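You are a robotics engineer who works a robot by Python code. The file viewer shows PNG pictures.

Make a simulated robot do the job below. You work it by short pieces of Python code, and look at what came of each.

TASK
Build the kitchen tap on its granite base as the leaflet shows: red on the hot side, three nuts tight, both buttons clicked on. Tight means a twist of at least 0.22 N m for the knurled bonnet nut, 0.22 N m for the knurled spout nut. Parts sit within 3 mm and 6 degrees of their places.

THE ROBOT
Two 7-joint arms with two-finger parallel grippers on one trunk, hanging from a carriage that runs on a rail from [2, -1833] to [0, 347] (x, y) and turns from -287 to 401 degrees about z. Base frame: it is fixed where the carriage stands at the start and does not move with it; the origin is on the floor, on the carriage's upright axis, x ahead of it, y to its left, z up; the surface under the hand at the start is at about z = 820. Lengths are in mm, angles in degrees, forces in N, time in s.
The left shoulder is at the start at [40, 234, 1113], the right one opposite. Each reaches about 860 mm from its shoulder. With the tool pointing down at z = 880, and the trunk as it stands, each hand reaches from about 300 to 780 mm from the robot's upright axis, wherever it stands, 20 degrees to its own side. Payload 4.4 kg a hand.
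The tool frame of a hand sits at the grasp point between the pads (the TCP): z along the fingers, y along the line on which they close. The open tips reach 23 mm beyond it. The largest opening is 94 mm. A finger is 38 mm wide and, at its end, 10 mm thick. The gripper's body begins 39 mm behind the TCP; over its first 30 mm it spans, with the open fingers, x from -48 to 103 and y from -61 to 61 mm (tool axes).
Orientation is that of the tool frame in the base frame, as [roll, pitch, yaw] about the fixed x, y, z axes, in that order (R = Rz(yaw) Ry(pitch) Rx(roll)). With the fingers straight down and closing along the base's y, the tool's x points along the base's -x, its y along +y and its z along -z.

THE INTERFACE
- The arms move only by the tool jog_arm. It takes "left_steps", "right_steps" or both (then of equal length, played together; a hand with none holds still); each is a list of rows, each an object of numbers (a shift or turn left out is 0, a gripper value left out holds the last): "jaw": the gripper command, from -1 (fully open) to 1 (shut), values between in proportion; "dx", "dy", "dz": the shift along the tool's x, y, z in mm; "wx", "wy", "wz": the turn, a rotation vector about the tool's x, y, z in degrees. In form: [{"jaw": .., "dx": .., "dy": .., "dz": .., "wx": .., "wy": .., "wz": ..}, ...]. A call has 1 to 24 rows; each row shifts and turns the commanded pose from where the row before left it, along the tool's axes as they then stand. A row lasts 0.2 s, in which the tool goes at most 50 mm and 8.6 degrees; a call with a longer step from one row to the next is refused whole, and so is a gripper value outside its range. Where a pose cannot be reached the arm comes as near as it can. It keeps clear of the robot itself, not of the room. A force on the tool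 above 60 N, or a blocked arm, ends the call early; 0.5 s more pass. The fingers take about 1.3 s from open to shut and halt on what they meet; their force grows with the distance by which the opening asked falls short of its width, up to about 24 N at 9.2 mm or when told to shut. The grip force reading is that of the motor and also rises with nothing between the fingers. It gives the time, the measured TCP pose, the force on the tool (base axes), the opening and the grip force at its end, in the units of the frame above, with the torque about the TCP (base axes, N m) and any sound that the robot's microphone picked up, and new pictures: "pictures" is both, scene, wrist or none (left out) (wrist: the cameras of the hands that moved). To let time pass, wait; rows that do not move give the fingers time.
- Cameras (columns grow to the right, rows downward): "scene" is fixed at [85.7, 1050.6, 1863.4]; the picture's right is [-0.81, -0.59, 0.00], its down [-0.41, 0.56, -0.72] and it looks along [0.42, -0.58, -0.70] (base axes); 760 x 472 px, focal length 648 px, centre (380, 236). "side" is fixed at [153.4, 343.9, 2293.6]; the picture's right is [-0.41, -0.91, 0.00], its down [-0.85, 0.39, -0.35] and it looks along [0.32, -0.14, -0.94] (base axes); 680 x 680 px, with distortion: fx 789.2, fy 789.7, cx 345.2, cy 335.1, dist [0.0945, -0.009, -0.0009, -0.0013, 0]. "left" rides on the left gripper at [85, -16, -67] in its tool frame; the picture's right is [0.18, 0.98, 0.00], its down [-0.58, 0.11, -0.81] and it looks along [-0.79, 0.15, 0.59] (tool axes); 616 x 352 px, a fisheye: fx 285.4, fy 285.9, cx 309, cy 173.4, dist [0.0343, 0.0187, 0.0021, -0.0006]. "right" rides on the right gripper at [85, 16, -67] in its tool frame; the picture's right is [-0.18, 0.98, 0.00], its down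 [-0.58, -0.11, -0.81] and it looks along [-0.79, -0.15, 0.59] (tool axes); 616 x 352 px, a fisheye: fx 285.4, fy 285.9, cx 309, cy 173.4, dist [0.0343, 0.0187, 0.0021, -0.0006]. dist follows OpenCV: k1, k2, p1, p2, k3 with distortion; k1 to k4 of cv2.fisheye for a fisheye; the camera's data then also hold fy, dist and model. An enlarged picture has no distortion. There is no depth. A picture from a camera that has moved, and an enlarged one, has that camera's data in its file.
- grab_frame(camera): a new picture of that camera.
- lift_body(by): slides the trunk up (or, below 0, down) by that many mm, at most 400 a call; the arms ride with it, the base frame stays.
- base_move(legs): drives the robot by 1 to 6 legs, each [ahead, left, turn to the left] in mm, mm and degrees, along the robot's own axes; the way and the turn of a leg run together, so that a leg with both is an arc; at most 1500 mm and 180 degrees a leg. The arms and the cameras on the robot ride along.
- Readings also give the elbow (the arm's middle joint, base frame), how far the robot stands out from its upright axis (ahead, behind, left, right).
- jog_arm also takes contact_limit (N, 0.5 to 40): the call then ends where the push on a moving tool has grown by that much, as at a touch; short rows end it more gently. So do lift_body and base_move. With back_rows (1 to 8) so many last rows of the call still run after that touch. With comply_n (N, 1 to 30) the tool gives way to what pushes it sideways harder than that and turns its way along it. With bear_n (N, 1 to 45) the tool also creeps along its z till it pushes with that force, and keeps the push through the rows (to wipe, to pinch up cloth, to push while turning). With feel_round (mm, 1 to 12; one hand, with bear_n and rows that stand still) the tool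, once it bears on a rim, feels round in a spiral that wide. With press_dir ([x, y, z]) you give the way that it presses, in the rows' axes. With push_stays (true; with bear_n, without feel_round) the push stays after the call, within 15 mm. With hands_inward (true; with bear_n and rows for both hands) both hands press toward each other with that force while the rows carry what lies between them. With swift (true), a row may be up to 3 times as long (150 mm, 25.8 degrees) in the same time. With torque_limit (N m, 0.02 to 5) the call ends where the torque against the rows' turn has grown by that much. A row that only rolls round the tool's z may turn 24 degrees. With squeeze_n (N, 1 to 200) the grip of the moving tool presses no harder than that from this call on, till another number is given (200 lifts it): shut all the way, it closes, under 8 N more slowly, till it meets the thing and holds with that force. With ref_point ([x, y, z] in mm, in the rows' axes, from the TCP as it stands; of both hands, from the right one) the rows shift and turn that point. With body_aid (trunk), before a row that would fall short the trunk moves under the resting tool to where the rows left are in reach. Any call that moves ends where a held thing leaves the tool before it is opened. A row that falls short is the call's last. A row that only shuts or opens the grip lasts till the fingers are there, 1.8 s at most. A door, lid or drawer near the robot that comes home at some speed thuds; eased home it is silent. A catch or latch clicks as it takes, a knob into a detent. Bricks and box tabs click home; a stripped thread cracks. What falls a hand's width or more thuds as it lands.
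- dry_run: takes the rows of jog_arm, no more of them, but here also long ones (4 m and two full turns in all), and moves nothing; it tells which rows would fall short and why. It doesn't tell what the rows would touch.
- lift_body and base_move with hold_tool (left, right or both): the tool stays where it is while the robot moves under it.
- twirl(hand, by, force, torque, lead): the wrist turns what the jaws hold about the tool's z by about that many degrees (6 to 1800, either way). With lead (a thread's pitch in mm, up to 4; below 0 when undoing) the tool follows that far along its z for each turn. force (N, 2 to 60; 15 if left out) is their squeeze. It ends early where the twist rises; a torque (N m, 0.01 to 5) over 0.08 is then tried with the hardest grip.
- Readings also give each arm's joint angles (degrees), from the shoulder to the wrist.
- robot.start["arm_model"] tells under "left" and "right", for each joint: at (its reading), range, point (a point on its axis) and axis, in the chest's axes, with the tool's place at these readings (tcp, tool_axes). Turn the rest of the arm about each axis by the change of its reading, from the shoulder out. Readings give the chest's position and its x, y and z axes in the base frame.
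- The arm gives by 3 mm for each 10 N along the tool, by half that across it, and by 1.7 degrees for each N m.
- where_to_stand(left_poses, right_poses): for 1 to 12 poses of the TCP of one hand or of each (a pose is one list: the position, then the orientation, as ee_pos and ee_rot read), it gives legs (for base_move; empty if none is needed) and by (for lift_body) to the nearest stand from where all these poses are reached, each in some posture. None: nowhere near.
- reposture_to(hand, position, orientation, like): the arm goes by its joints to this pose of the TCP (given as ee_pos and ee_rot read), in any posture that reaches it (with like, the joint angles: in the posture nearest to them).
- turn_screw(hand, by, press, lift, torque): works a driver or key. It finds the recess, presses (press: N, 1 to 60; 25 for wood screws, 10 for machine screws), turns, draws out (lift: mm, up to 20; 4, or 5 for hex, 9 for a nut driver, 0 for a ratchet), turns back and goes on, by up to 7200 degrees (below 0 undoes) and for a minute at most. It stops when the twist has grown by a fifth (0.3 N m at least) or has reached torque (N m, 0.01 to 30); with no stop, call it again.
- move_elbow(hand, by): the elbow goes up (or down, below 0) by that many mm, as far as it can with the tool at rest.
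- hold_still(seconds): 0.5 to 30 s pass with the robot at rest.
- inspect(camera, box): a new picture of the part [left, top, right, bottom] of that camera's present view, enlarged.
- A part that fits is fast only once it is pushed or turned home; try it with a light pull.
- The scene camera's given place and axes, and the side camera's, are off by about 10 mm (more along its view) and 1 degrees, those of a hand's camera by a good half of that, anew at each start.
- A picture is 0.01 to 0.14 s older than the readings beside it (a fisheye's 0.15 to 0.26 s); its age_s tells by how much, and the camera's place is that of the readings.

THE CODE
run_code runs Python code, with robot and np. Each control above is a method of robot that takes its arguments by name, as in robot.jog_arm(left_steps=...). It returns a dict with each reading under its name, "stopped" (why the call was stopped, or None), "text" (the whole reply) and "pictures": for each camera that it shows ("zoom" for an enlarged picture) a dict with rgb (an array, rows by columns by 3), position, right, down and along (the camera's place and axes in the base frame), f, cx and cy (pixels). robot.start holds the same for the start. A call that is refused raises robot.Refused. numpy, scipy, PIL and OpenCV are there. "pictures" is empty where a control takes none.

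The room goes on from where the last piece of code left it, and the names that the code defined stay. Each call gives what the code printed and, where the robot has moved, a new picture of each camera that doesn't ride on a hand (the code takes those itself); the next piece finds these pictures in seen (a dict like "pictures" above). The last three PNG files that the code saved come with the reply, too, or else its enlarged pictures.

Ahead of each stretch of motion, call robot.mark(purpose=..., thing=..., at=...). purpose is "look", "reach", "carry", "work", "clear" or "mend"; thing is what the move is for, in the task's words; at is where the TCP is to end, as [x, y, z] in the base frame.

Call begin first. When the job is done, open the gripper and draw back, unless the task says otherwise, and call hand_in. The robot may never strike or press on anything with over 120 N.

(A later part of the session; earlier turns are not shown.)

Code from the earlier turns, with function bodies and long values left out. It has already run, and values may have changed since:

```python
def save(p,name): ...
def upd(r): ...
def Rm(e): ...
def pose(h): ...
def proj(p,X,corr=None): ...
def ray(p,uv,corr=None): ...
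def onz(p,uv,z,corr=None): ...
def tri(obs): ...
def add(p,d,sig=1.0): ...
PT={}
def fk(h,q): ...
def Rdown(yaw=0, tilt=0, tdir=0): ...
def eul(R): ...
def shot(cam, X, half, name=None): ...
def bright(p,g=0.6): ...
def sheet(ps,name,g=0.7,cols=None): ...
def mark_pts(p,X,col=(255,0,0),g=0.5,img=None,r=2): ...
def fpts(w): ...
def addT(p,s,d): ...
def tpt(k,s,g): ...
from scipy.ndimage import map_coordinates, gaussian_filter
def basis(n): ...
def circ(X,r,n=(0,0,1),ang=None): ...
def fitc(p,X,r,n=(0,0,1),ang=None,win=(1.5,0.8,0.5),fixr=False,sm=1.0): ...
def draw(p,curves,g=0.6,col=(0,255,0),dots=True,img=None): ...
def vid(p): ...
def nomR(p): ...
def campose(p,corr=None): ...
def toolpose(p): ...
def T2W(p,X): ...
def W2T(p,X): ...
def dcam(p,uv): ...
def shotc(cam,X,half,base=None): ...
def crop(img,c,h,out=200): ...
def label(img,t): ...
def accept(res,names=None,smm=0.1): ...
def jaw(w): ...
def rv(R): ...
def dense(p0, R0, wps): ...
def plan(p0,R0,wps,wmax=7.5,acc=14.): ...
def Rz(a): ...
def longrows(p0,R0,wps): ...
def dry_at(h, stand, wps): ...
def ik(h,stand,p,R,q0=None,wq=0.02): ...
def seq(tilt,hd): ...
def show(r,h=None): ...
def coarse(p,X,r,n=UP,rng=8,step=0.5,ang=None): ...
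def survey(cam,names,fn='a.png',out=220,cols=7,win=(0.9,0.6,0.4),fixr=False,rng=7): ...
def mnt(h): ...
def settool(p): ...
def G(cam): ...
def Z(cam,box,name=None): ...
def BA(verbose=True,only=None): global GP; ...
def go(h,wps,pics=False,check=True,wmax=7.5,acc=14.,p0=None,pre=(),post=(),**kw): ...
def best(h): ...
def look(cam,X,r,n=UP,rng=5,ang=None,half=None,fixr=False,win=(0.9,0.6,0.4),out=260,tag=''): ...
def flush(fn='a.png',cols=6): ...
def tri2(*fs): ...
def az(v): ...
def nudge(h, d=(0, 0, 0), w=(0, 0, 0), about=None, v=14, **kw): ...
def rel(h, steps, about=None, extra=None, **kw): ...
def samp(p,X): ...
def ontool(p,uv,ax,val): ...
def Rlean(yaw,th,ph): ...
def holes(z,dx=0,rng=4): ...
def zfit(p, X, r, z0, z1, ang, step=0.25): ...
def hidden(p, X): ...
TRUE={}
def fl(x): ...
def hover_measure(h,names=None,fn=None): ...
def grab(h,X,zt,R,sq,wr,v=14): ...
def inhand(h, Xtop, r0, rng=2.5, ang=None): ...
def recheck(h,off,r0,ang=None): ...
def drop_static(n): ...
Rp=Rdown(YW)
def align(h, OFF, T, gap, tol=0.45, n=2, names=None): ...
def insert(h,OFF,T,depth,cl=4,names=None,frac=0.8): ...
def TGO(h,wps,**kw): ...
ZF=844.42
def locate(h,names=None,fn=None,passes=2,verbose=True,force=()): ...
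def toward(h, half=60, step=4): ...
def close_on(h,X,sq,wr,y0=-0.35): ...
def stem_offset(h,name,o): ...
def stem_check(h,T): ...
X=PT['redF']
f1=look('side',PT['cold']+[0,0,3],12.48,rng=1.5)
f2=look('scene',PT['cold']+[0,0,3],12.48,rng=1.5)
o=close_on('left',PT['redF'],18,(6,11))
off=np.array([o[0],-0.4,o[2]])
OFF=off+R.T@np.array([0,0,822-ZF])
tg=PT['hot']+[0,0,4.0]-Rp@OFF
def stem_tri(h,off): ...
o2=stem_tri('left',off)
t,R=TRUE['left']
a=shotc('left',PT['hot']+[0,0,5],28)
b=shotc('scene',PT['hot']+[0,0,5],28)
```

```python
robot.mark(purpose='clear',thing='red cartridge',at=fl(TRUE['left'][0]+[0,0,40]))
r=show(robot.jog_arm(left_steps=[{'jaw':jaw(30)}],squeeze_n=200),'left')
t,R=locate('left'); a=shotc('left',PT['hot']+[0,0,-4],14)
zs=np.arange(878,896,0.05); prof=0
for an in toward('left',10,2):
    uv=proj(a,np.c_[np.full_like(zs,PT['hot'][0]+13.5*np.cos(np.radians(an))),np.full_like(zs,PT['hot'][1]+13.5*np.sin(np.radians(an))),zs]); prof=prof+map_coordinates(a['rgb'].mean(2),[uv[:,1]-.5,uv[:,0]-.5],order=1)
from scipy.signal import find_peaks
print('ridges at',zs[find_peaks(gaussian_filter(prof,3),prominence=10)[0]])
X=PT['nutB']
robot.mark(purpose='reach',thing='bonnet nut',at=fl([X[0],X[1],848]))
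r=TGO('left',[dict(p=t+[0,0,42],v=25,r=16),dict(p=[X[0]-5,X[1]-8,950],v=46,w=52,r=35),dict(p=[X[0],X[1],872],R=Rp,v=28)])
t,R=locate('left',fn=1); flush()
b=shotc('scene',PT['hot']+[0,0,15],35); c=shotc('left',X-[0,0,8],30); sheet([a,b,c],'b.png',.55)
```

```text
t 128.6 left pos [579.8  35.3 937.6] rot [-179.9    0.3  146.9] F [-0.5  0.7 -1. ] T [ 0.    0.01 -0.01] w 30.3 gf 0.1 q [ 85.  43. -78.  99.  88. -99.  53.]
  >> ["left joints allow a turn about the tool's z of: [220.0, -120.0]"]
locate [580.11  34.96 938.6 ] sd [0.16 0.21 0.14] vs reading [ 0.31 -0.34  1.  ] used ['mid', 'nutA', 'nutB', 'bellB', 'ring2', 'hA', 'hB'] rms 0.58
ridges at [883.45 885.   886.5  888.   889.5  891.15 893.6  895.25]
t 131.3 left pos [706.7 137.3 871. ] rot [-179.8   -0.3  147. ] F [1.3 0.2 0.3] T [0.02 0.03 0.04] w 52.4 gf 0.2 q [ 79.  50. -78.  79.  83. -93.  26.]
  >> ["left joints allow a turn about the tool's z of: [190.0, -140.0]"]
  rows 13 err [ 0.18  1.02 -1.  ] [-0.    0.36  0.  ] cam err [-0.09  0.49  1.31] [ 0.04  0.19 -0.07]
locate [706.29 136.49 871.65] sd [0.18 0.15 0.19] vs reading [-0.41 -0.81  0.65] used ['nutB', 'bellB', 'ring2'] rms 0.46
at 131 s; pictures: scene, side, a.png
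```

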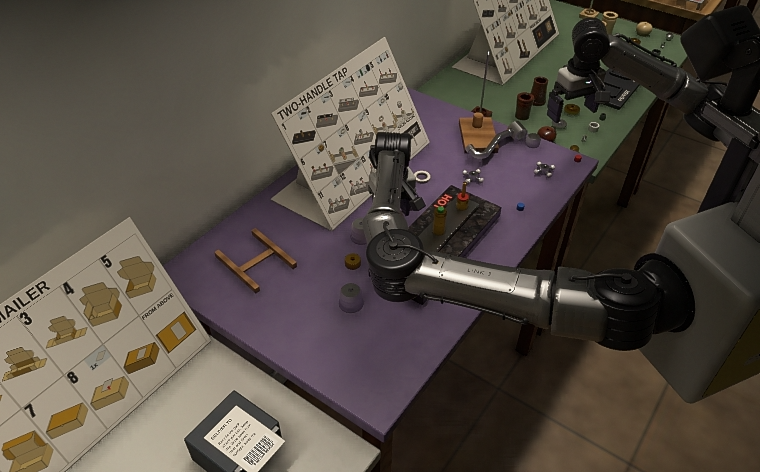

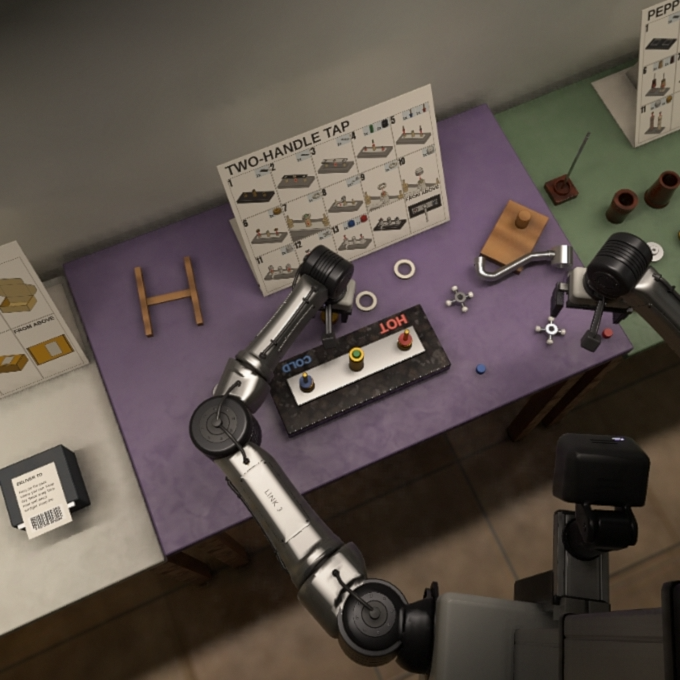

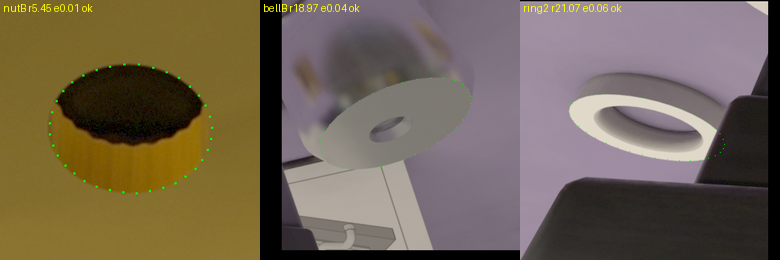

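```python
def fetch(h,name,zt,R,sq,wr,v=14):
    X=PT[name]; TGO(h,[dict(p=[X[0],X[1],zt],R=R,v=v)]); t,Rr=locate(h,force=[name]); print('in tool',Rr.T@(X-t))
    return X
def close2(h,X,sq,wr,y0=-0.35,xtol=None):
    t,R=TRUE[h]; o=R.T@(np.array(X)-t); row={}
    if abs(o[1]-y0)>1.2: row['dy']=float(o[1]-y0)
    if xtol and abs(o[0])>xtol: row['dx']=float(o[0])
    r=show(robot.jog_arm(**{h+'_steps':([row] if row else [])+[{'jaw':1},{},{}]},squeeze_n=sq),h); assert wr[0]<r[h+'_grip_width']<wr[1]; return o
def spindle(k):
    X=PT[k]+[0,0,3.6]; f2=look('scene',X,12.48,rng=1,tag=k); f1=look('side',X,12.48,rng=0,win=(.6,.4,.3),ang=np.arange(-30,150,4),fixr=True,tag=k); F,e=tri2(f1,f2)
    f3=look('side',F+[0,0,40.2],3.25,rng=1,win=(.5,.4,.3),tag=k); print(k,'flange',F-PT[k],e,'top',f3['X']-PT[k],f3['e']); return F,f3['X']
Fh,Th=spindle('hot'); Fc,Tc=spindle('cold'); flush('b.png')
X=fetch('left','nutB',847.5,Rp,20,(30,38))
close2('left',X,20,(30,38),xtol=0.7); drop_static('nutB')
off=inhand('left',X,5.45); flush()
```

```text
hot flange [0.26 0.29 4.02] [0.01 0.01] top [-0.13  0.83 44.22] 0.04045992131655292
cold flange [-0.15  0.87  5.76] [0.41 0.41] top [-0.94  0.87 45.96] 0.038010994409103147
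t 132.6 left pos [706.2 136.2 847.5] rot [179.6   0.  147.4] F [-0.3 -0.4 -0.2] T [0.01 0.   0.01] w 52.4 gf 0.0 q [ 78.  49. -80.  79.  82. -90.  27.]
  >> ["left joints allow a turn about the tool's z of: [190.0, -140.0]"]
  rows 6 err [-0.32 -0.08  0.  ] [ 0.34 -0.22  0.4 ] cam err [ 0.17 -1.3   0.13] [ 0.36 -0.1   0.31]
locate [706.31 135.54 848.14] sd [0.25 0.15 0.22] vs reading [ 0.11 -0.66  0.64] used ['nutB', 'bellB'] rms 0.34
in tool [ 0.2   0.67 10.47]
t 134.2 left pos [706.3 136.3 847.6] rot [179.6   0.  147.4] F [ 0.8 -0.4  0.2] T [ 0.04  0.03 -0.01] w 34.7 gf 19.3 q [ 78.  49. -80.  79.  82. -90.  27.]
  >> ["left joints allow a turn about the tool's z of: [190.0, -140.0]"]
locate [706.32 135.4  847.9 ] sd [0.21 0.19 0.18] vs reading [ 0.02 -0.9   0.3 ] used ['bellB', 'ring1'] rms 0.49
held at [ 0.32 -0.25 10.23] r 5.39 e 0.01 moved [-0.58 -0.85  0.  ]
at 134 s; pictures: scene, side, b.png, a.png
```

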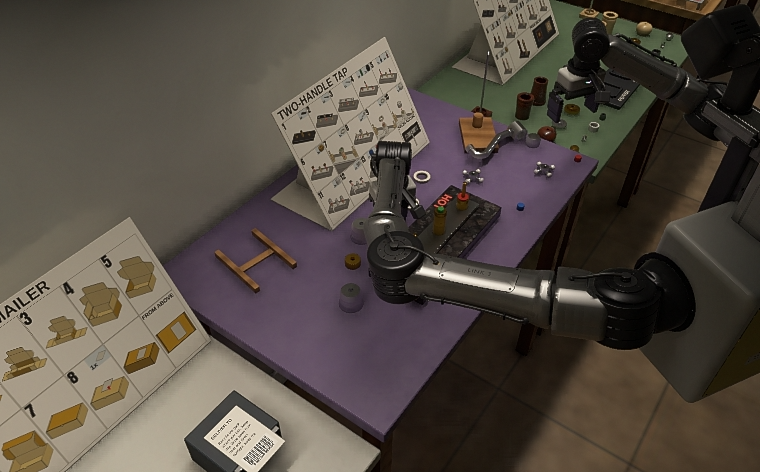

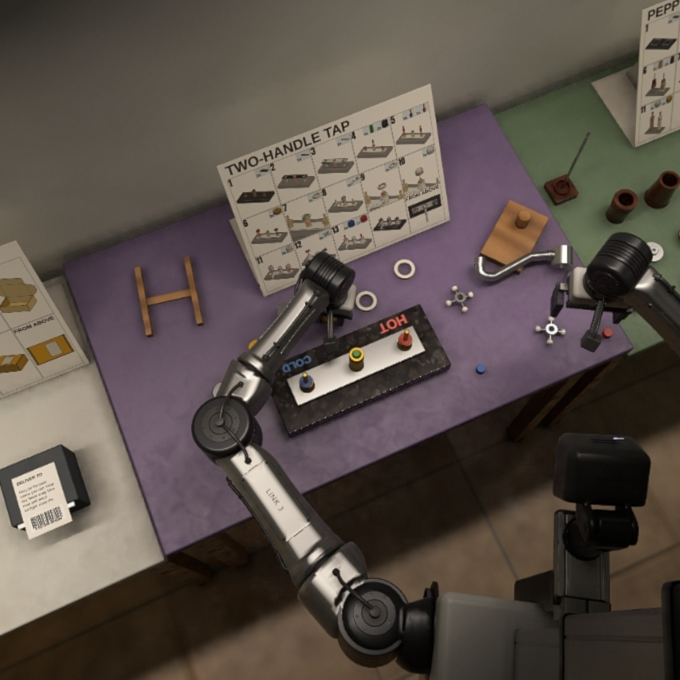

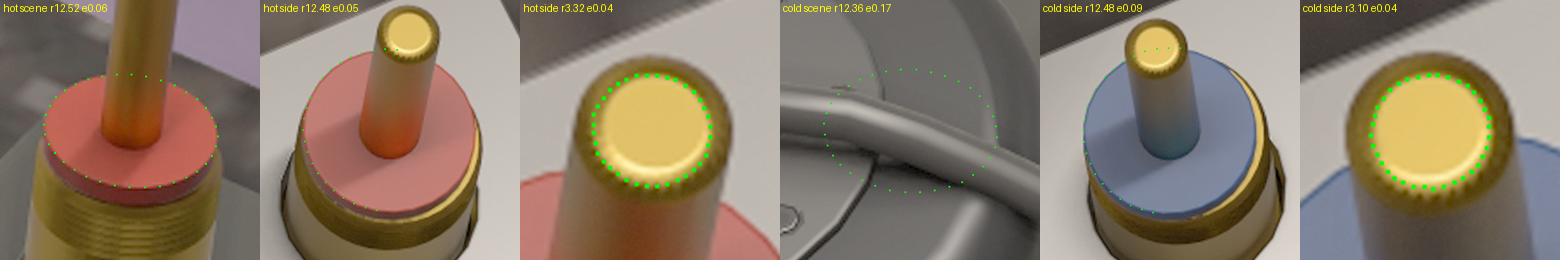

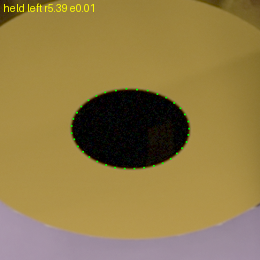

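```python
t,R=TRUE['left']; T=np.array([Th[0],Th[1]-0.2,Th[2]]); tg=T+[0,0,6.5]-Rp@off; print(tg)
robot.mark(purpose='carry',thing='bonnet nut',at=fl(tg-[0,0,38]))
r=TGO('left',[dict(p=t+[0,0,110],v=38,r=45),dict(p=tg+[0,0,26],v=42,r=12),dict(p=tg,R=Rp,v=15)])
t,R=locate('left',fn=1); recheck('left',off,5.45); flush(); print('hole - spindle top',t+R@off-T)
a=shotc('left',T,28); b=shotc('scene',T,28); cs=[circ(t+R@off,5.45),circ(T,3.25)]; sheet([draw(a,cs),draw(b,cs)],'b.png',1)
```

```text
[580.14  34.58 953.58]
t 137.1 left pos [580.4  37.  952.6] rot [-179.9    0.3  147. ] F [0.1 0.2 0. ] T [0.03 0.03 0.01] w 34.7 gf 19.0 q [  86.   43.  -76.   99.   89. -102.   53.]
  >> ["left joints allow a turn about the tool's z of: [220.0, -120.0]"]
  rows 14 err [ 0.26  2.42 -0.98] [-0.25 -0.2  -0.  ] cam err [-0.75  2.44 -0.5 ] [-0.29 -0.16  0.02]
locate [579.42  36.26 953.07] sd [0.18 0.22 0.18] vs reading [-0.98 -0.74  0.47] used ['mid', 'nutA', 'bellB', 'ring2', 'hA'] rms 0.56
in hand now [-0.02  0.01  0.  ] r 5.45 e 0.02
hole - spindle top [-0.68  1.65  5.98]
at 137 s; pictures: scene, side, a.png, b.png
```

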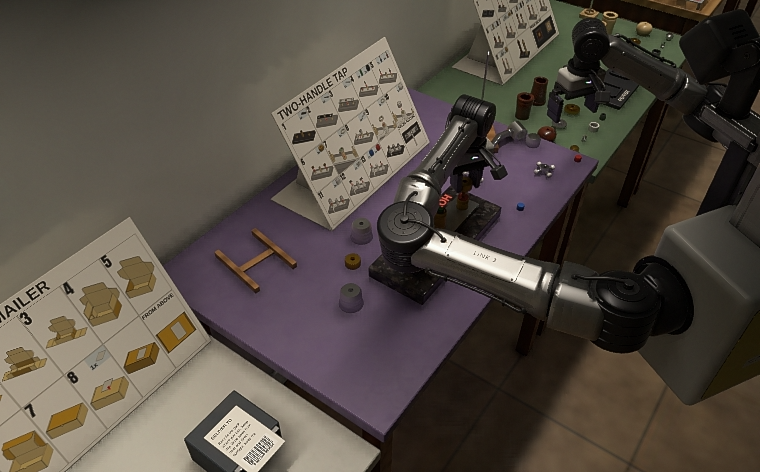

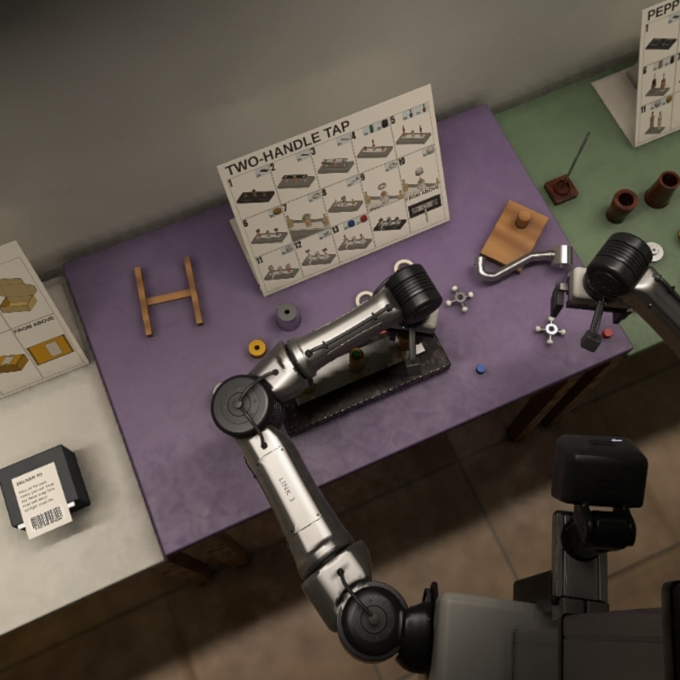

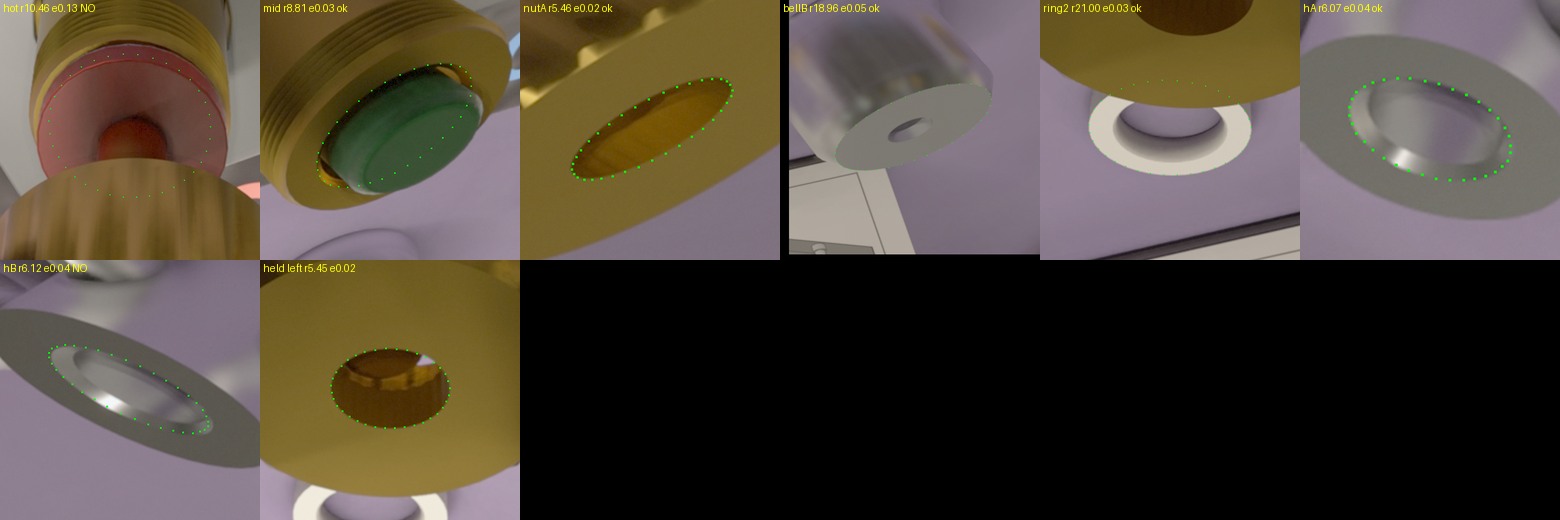

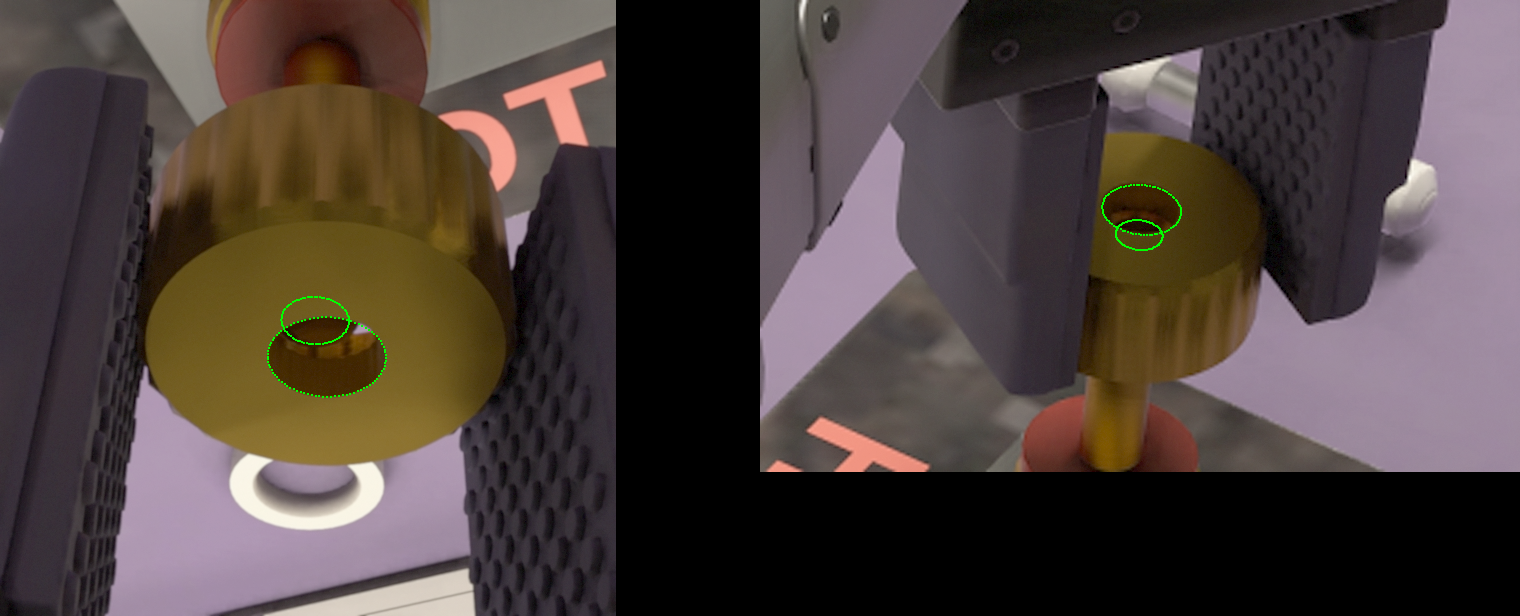

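```python
drop_static('hot'); drop_static('cold')
t,R=TRUE['left']; e=np.r_[(T[:2]+PT['hot'][:2])/2,0]-np.r_[(t+R@off)[:2],0]
r=rel('left',[(e[0],e[1],-0.5),(0,0,-3),(0,0,-5),(0,0,-7),(0,0,-8),(0,0,-5),{},{},{}],contact_limit=4)
t,R=locate('left'); print('nut top - post',t+R@off-PT['hot'])
if not r['stopped']:
    e=PT['hot']-(t+R@off)
    r=rel('left',[(e[0]*.8,e[1]*.8,-1.5)]+[(0,0,-2.5)]*6,contact_limit=4)
    robot.hold_still(seconds=0.5) if False else None
    t,R=locate('left'); print('nut top - post',t+R@off-PT['hot'])
a=shotc('left',PT['hot']+[0,0,5],30); b=shotc('scene',PT['hot']+[0,0,5],30); sheet([a,b],'b.png',.55)
```

```text
t 139.3 left pos [582.   34.2 923.2] rot [-179.9    0.3  147. ] F [-0.5 -0.9  0.9] T [-0.01  0.01  0.01] w 34.7 gf 18.5 q [ 84.  42. -77.  99.  86. -99.  53.]
  >> ["left joints allow a turn about the tool's z of: [220.0, -120.0]"]
  err [ 0.34 -0.96 -0.52] [ 0.05 -0.05 -0.03]
locate [580.28  33.37 924.64] sd [0.18 0.2  0.15] vs reading [-1.72 -0.83  1.44] used ['mid', 'ring2', 'hA', 'bbtn'] rms 0.51
nut top - post [ 0.05 -0.61 21.78]
t 141.0 left pos [579.6  34.  916.4] rot [-179.6    0.3  146.9] F [-1.7 -1.1  0.4] T [0.   0.02 0.06] w 34.7 gf 18.8 q [ 83.  43. -77.  99.  86. -98.  52.]
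STOPPED stopped in row 6 (left hand): the force on the tool changed by as much as was asked; the commanded pose now lies on the row's line, as far along as the tool got
  >> ["left joints allow a turn about the tool's z of: [220.0, -120.0]", "stopped in row 6 (left hand): the force on the tool changed by as much as was asked; the commanded pose now lies on the row's line, as far along as the tool got"]
  err [-0.43 -0.44  9.03] [-0.27  0.15 -0.04]
locate [580.2   34.11 916.45] sd [0.16 0.2  0.13] vs reading [0.6  0.11 0.05] used ['mid', 'bellB', 'ring2', 'hA', 'bbtn'] rms 0.45
nut top - post [-0.06  0.09 13.59]
at 141 s; pictures: scene, side, b.png
```

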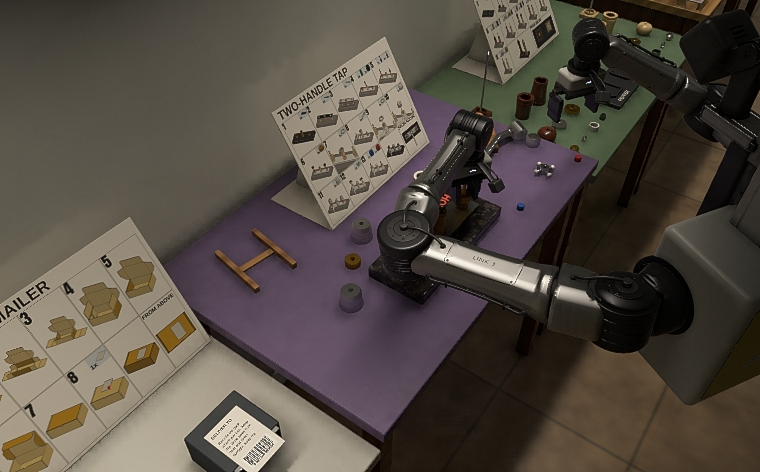

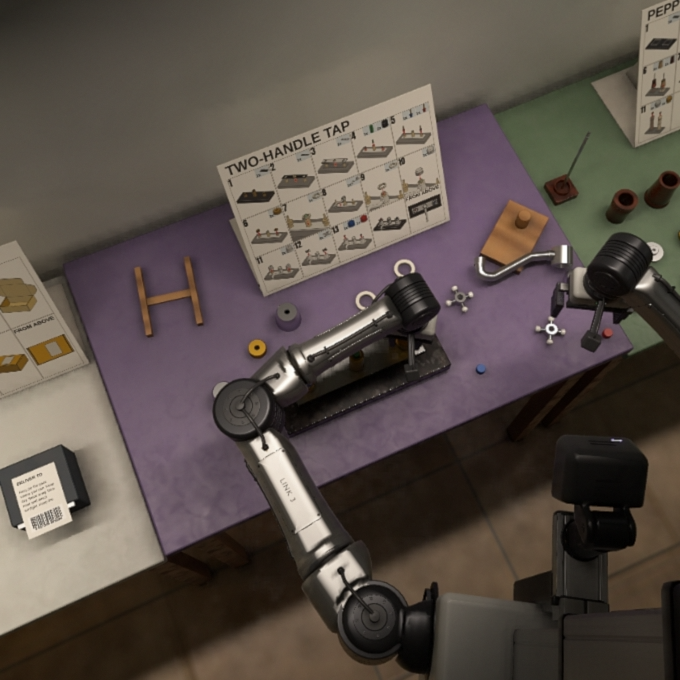

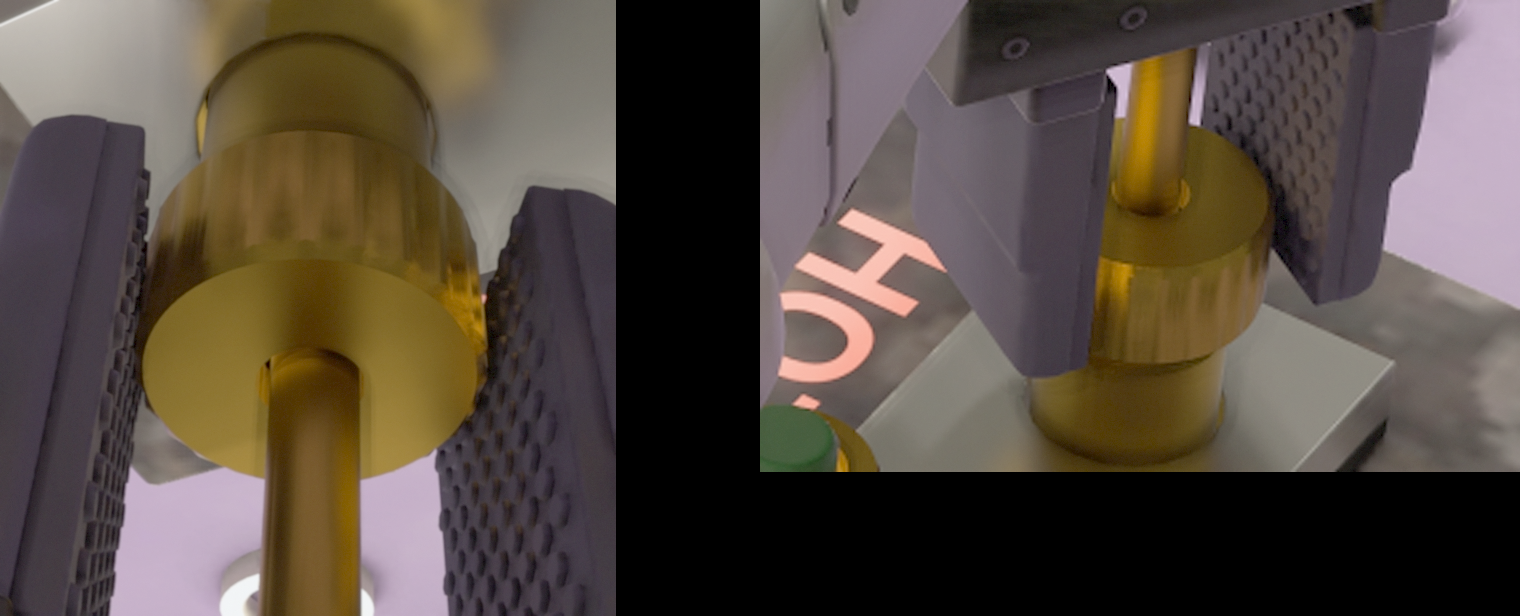

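```python
robot.mark(purpose='work',thing='knurled bonnet nut',at=fl(TRUE['left'][0]-[0,0,6]))
r=robot.twirl(hand='left',by=540,force=15,torque=0.32,lead=1.5); show(r,'left')
def nut_top(h,k,z0,r0=16.5):
    t,R=locate(h); X=PT[k]+[0,0,z0]; p=shotc(h,X,28); a=toward(h,60,3)
    z=zfit(p,PT[k],r0,X[2]-3.5,X[2]+3.5,a+180,0.1); print('nut top above post',z-PT[k][2]); return p,z
p,z=nut_top('left','hot',11.5); b=shotc('scene',PT['hot']+[0,0,5],30); cs=[circ([*PT['hot'][:2],z],16.5)]; sheet([draw(p,cs),draw(b,cs)],'b.png',1)
```

```text
t 169.8 left pos [579.7  34.2 914.3] rot [179.7  -0.3 -33.7] F [ 0.7  0.1 -0.1] T [-0.01 -0.06  0.01] w 53.5 gf 0.1 q [  73.   40.  -64.   99.   79. -106. -129.]
  >> ['fingers rolled: 540.0', 'strokes: 4']
locate [579.84  33.37 914.68] sd [0.5  0.34 0.45] vs reading [ 0.14 -0.83  0.38] used ['bbtn'] rms 0.18
nut top above post 11.800000000000864
at 170 s; pictures: scene, side, b.png
```

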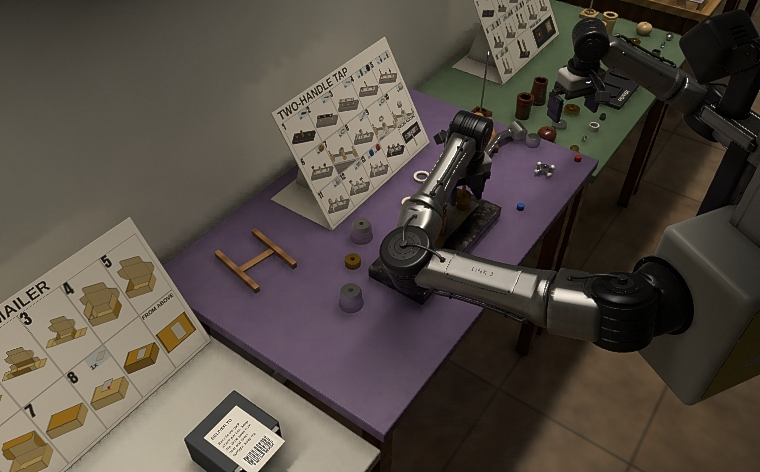

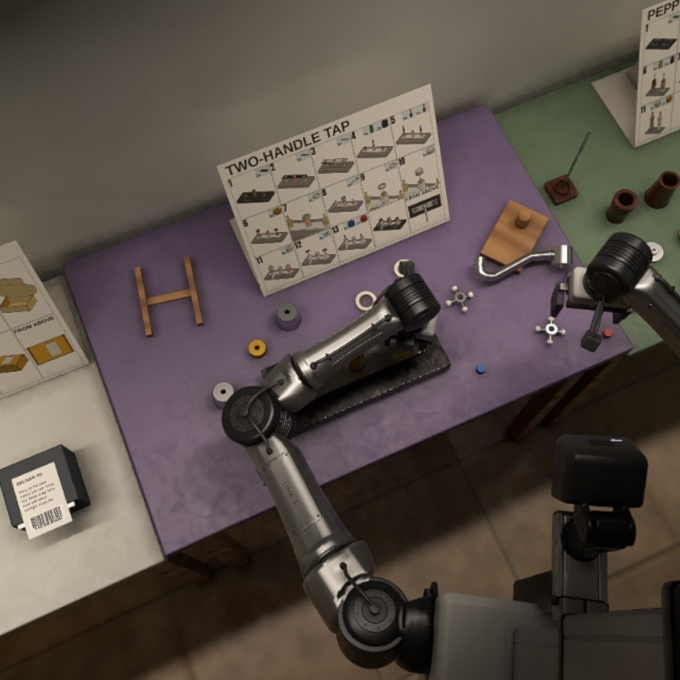

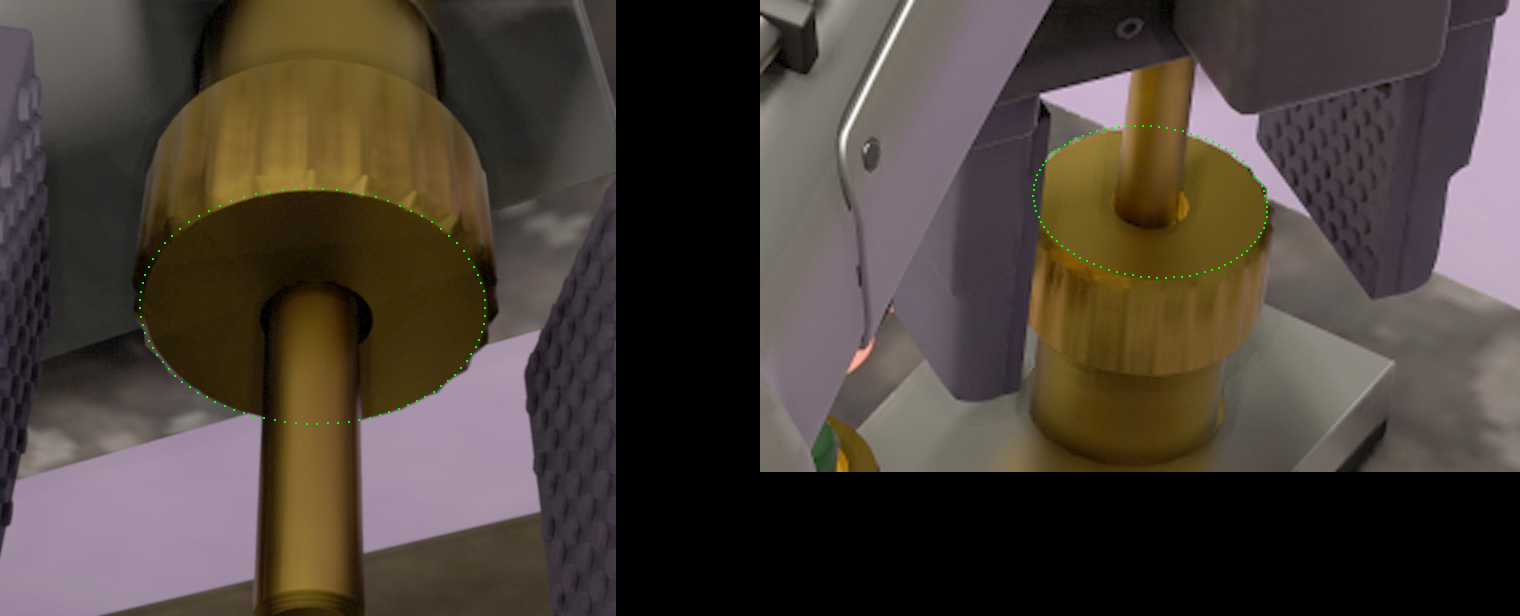

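```python
r=robot.twirl(hand='left',by=1500,force=15,torque=0.32,lead=1.5); show(r,'left')
b=shotc('scene',PT['hot']+[0,0,5],30); z=zfit(b,PT['hot'],16.5,897,906,np.arange(40,200,3),0.1); print(z-PT['hot'][2]); p=shotc('left',PT['hot']+[0,0,8],28); cs=[circ([*PT['hot'][:2],z],16.5)]; sheet([draw(p,cs),draw(b,cs)],'b.png',1)
```

```text
t 233.1 left pos [578.5  35.1 910. ] rot [179.9   0.  -53.7] F [ 0.  -0.2 -0.3] T [-0.01  0.04  0.02] w 53.1 gf 0.1 q [  71.   39.  -60.   99.   78. -109. -150.]
  >> ['fingers rolled: 920.0', 'strokes: 6']
8.963215856681018
at 233 s; pictures: scene, side, b.png
```

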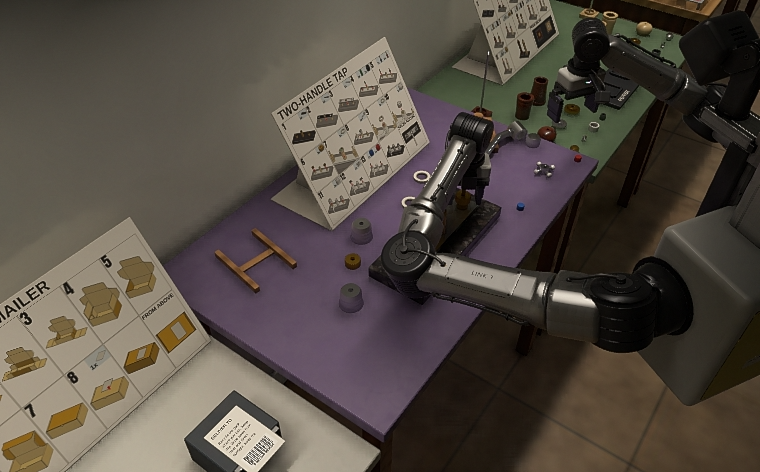

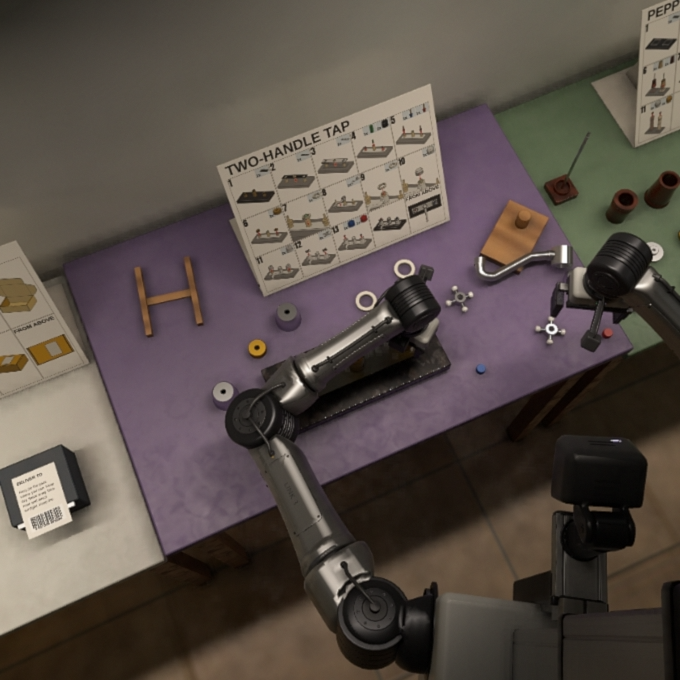

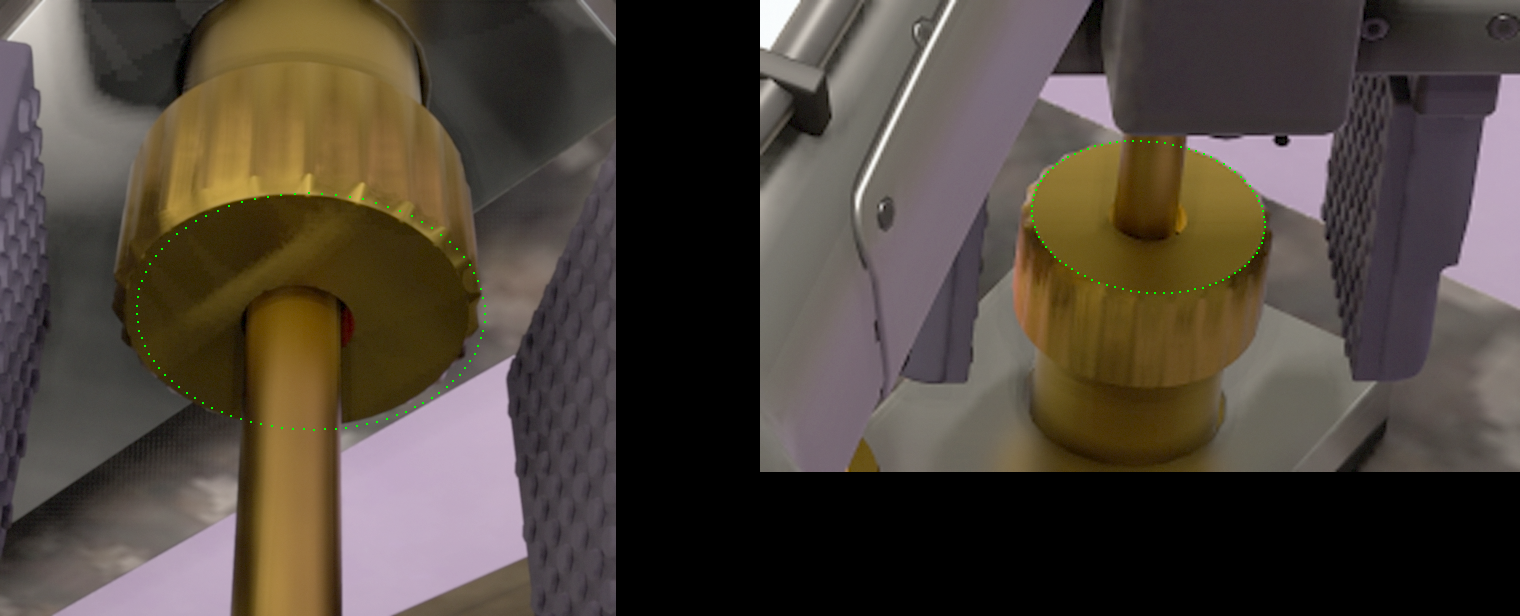

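```python
print(r['text']); print({k:v for k,v in r.items() if k not in('text','pictures') and not k.startswith(('left_','right_'))})
```

```text
t: 233.1
left_ee_pos: [578.5, 35.1, 910.0]
left_ee_rot: [179.9, 0.0, -53.7]
left_force: [0.0, -0.2, -0.3]
left_mean force: [0.59, 0.34, 0.2]
left_wrist_torque: [-0.01, 0.04, 0.02]
left_grip_width: 53.1
left_gripper_force: 0.1
left_joint angles: [70.8, 39.4, -60.2, 99.0, 77.6, -108.9, -149.5]
left_elbow: [517.1, 342.3, 975.9]
right_ee_pos: [464.5, -244.0, 1036.9]
right_ee_rot: [180.0, 0.0, 149.7]
right_force: [-0.4, -0.5, -0.6]
right_mean force: [0.11, -0.03, -0.17]
right_wrist_torque: [0.02, 0.0, -0.02]
right_grip_width: 93.7
right_gripper_force: 0.0
right_joint angles: [88.4, 16.8, -63.1, 77.6, 82.2, -115.4, 58.6]
right_elbow: [189.8, -355.5, 1058.9]
trunk travel left (down, up): [-198.0, 572.0]
robot x, y, heading: [-0.6, 124.4, -30.6]
stands out: [657.0, 94.0, 533.0, 398.0]
chest position: [-0.9, 121.1, 1058.3]
chest axes: [[0.8621, -0.5067, 0.0], [0.5067, 0.8621, 0.0], [0.0, 0.0, 1.0]]
fingers rolled: 920.0
strokes: 6
{'stopped': None, 't': 233.1, 'trunk travel left (down, up)': [-198.0, 572.0], 'robot x, y, heading': [-0.6, 124.4, -30.6], 'stands out': [657.0, 94.0, 533.0, 398.0], 'chest position': [-0.9, 121.1, 1058.3], 'chest axes': [[0.8621, -0.5067, 0.0], [0.5067, 0.8621, 0.0], [0.0, 0.0, 1.0]], 'fingers rolled': 920.0, 'strokes': 6}
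at 233 s; pictures: none, as the robot has not moved
```

```python
r=show(robot.move_elbow(hand='left',by=80),'left'); print(r['left_elbow'])
r=robot.twirl(hand='left',by=720,force=15,torque=0.32,lead=1.5); show(r,'left'); print(r['left_elbow'])
b=shotc('scene',PT['hot']+[0,0,5],30); z=zfit(b,PT['hot'],16.5,897,906,np.arange(40,200,3),0.1); print(z-PT['hot'][2]); p=shotc('left',PT['hot']+[0,0,8],28); cs=[circ([*PT['hot'][:2],z],16.5)]; sheet([draw(p,cs),draw(b,cs)],'b.png',1)
```

```text
t 234.4 left pos [578.3  35.2 909.8] rot [179.9   0.1 -53.6] F [ 0.3 -0.7 -1.2] T [ 0.02 -0.02  0.02] w 53.1 gf 0.1 q [  87.   43.  -84.   99.   88.  -94. -148.]
[523.8, 360.0, 1049.8]
t 270.9 left pos [579.9  34.1 909.8] rot [-179.7    0.3   86.4] F [-0.5  0.9  0.1] T [ 0.01 -0.01  0.03] w 53.3 gf 0.1 q [  74.   41.  -65.   99.   80. -105.   -9.]
STOPPED the twist at the wrist rose to the torque asked for
  >> ['fingers rolled: 209.0', 'strokes: 4', 'stopped: the twist at the wrist rose to the torque asked for']
[520.7, 347.3, 992.0]
9.06321585668104
at 271 s; pictures: scene, side, b.png
```

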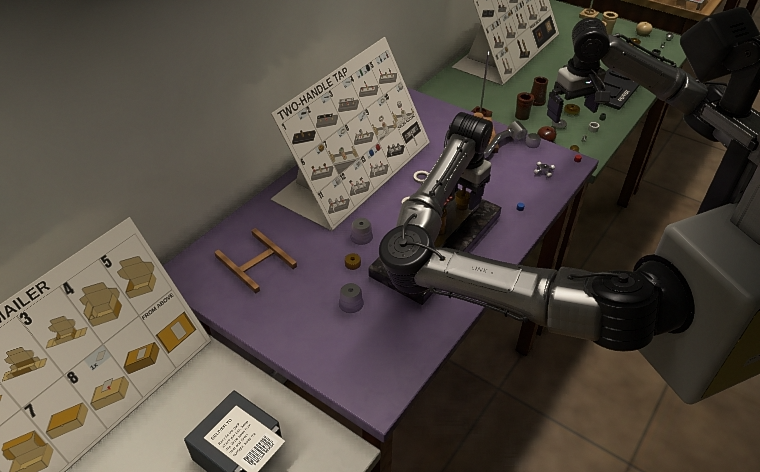

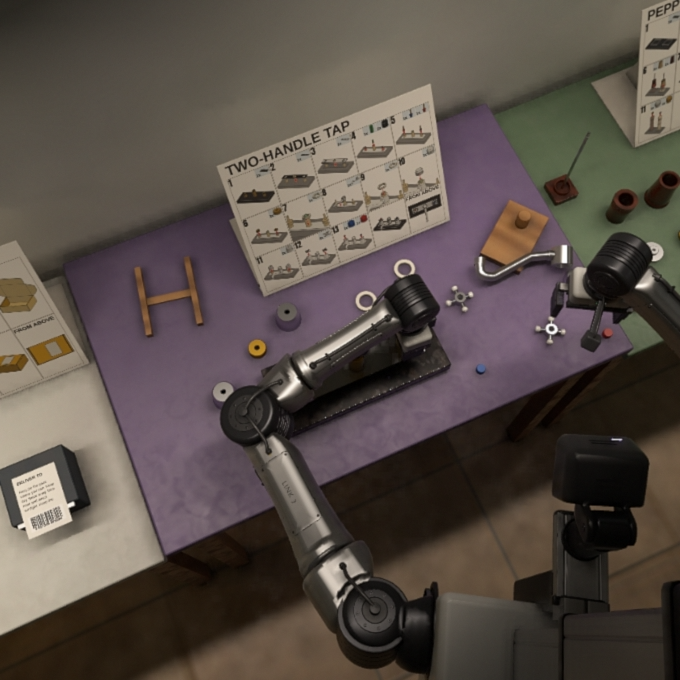

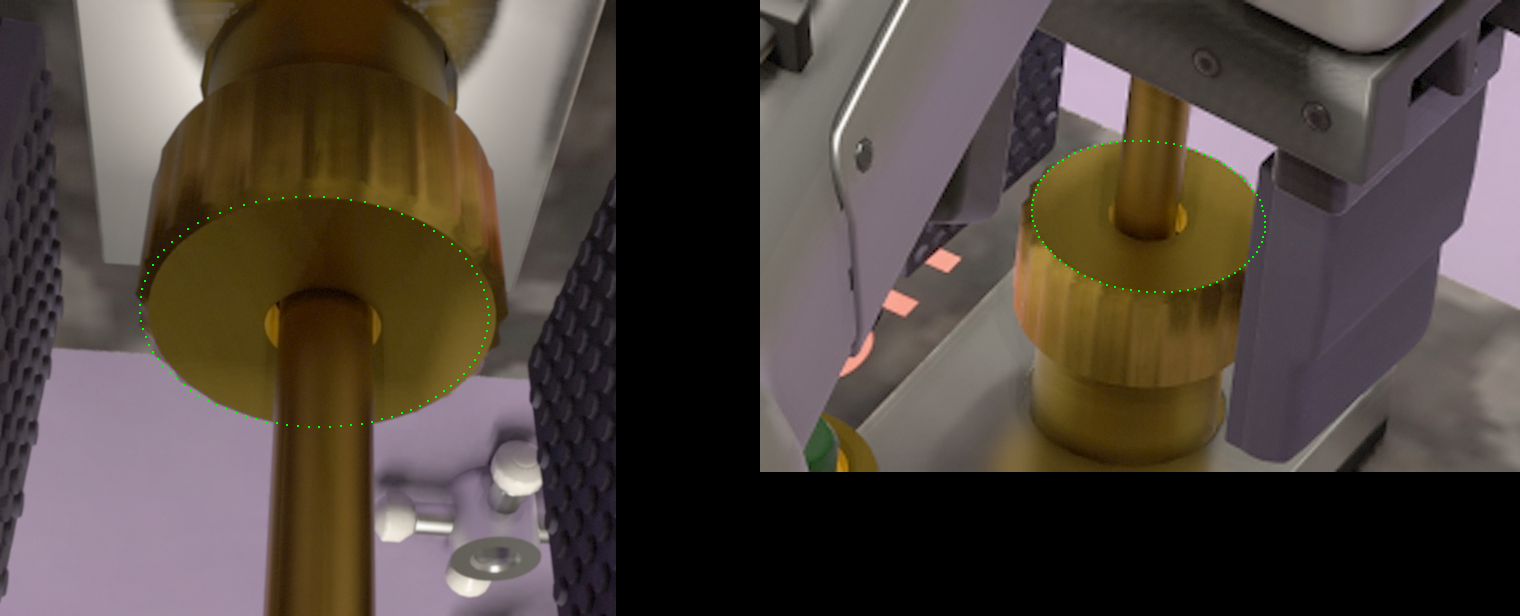

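```python
TRUE.clear(); t,R=best('left')
robot.mark(purpose='clear',thing='knurled bonnet nut',at=fl(t+[0,0,60]))
X=PT['nutA']; Rp=Rdown(-70)
robot.mark(purpose='reach',thing='bonnet nut',at=fl([X[0],X[1],848]))
r=TGO('left',[dict(p=t+[0,0,68],v=30,r=16),dict(p=[690,200,965],R=Rdown(-78),v=46,r=60),dict(p=[X[0],X[1],925],R=Rp,v=40,r=25),dict(p=[X[0],X[1],872],v=28)])
t,R=locate('left',fn=1); flush('b.png')
X=fetch('left','nutA',847.5,Rp,20,(30,38))
close2('left',X,20,(30,38),xtol=0.7); drop_static('nutA')
off=inhand('left',X,5.45); Fc,Tc=spindle('cold'); flush()
```

```text
t 274.4 left pos [698.2 295.3 872.4] rot [-179.9   -0.1  109.9] F [-0.8  0.2 -0.8] T [0.   0.02 0.  ] w 53.3 gf 0.0 q [ 77.  70. -77.  89.  86. -90. -22.]
  >> ["left joints allow a turn about the tool's z of: [150.0, -190.0]"]
  rows 17 err [-0.91  1.43  0.4 ] [ 0.06  0.13 -0.1 ] cam err [-0.5   2.6   0.56] [-0.12  0.13 -0.11]
locate [697.82 295.27 872.45] sd [0.27 0.42 0.55] vs reading [-0.38 -0.03  0.05] used ['nutA'] rms 0.46
t 275.7 left pos [699.6 293.6 844.7] rot [-179.9   -0.1  109.9] F [ 0.5 -0.6 -0.9] T [-0.02  0.01  0.  ] w 53.3 gf 0.0 q [ 74.  69. -78.  87.  85. -87. -22.]
  >> ["left joints allow a turn about the tool's z of: [150.0, -190.0]"]
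  rows 6 err [ 0.49 -0.27 -2.8 ] [ 0.06  0.13 -0.1 ] cam err [ 0.31 -0.61 -1.49] [-0.1   0.15 -0.17]
locate [700.11 293.56 845.58] sd [0.32 0.53 0.52] vs reading [ 0.51 -0.04  0.88] used ['nutA'] rms 0.26
in tool [ 0.62 -0.82  7.95]
t 277.3 left pos [699.6 293.7 844.7] rot [-179.9   -0.1  109.9] F [-0.3 -0.5 -0.1] T [-0.01  0.    0.  ] w 34.5 gf 18.7 q [ 74.  69. -78.  88.  85. -87. -22.]
  >> ["left joints allow a turn about the tool's z of: [150.0, -190.0]"]
locate [699.3  292.81 846.12] sd [0.7 0.7 0.7] vs reading [-0.3  -0.89  1.42] used [] rms None
held at [-0.41 -0.1   8.49] r 5.5 e 0.04 moved [ 0.21 -1.49  0.  ]
cold flange [-0.03  0.66  4.04] [0.01 0.01] top [-0.53  0.92 44.24] 0.03375833862307702
at 277 s; pictures: scene, side, b.png, a.png
```

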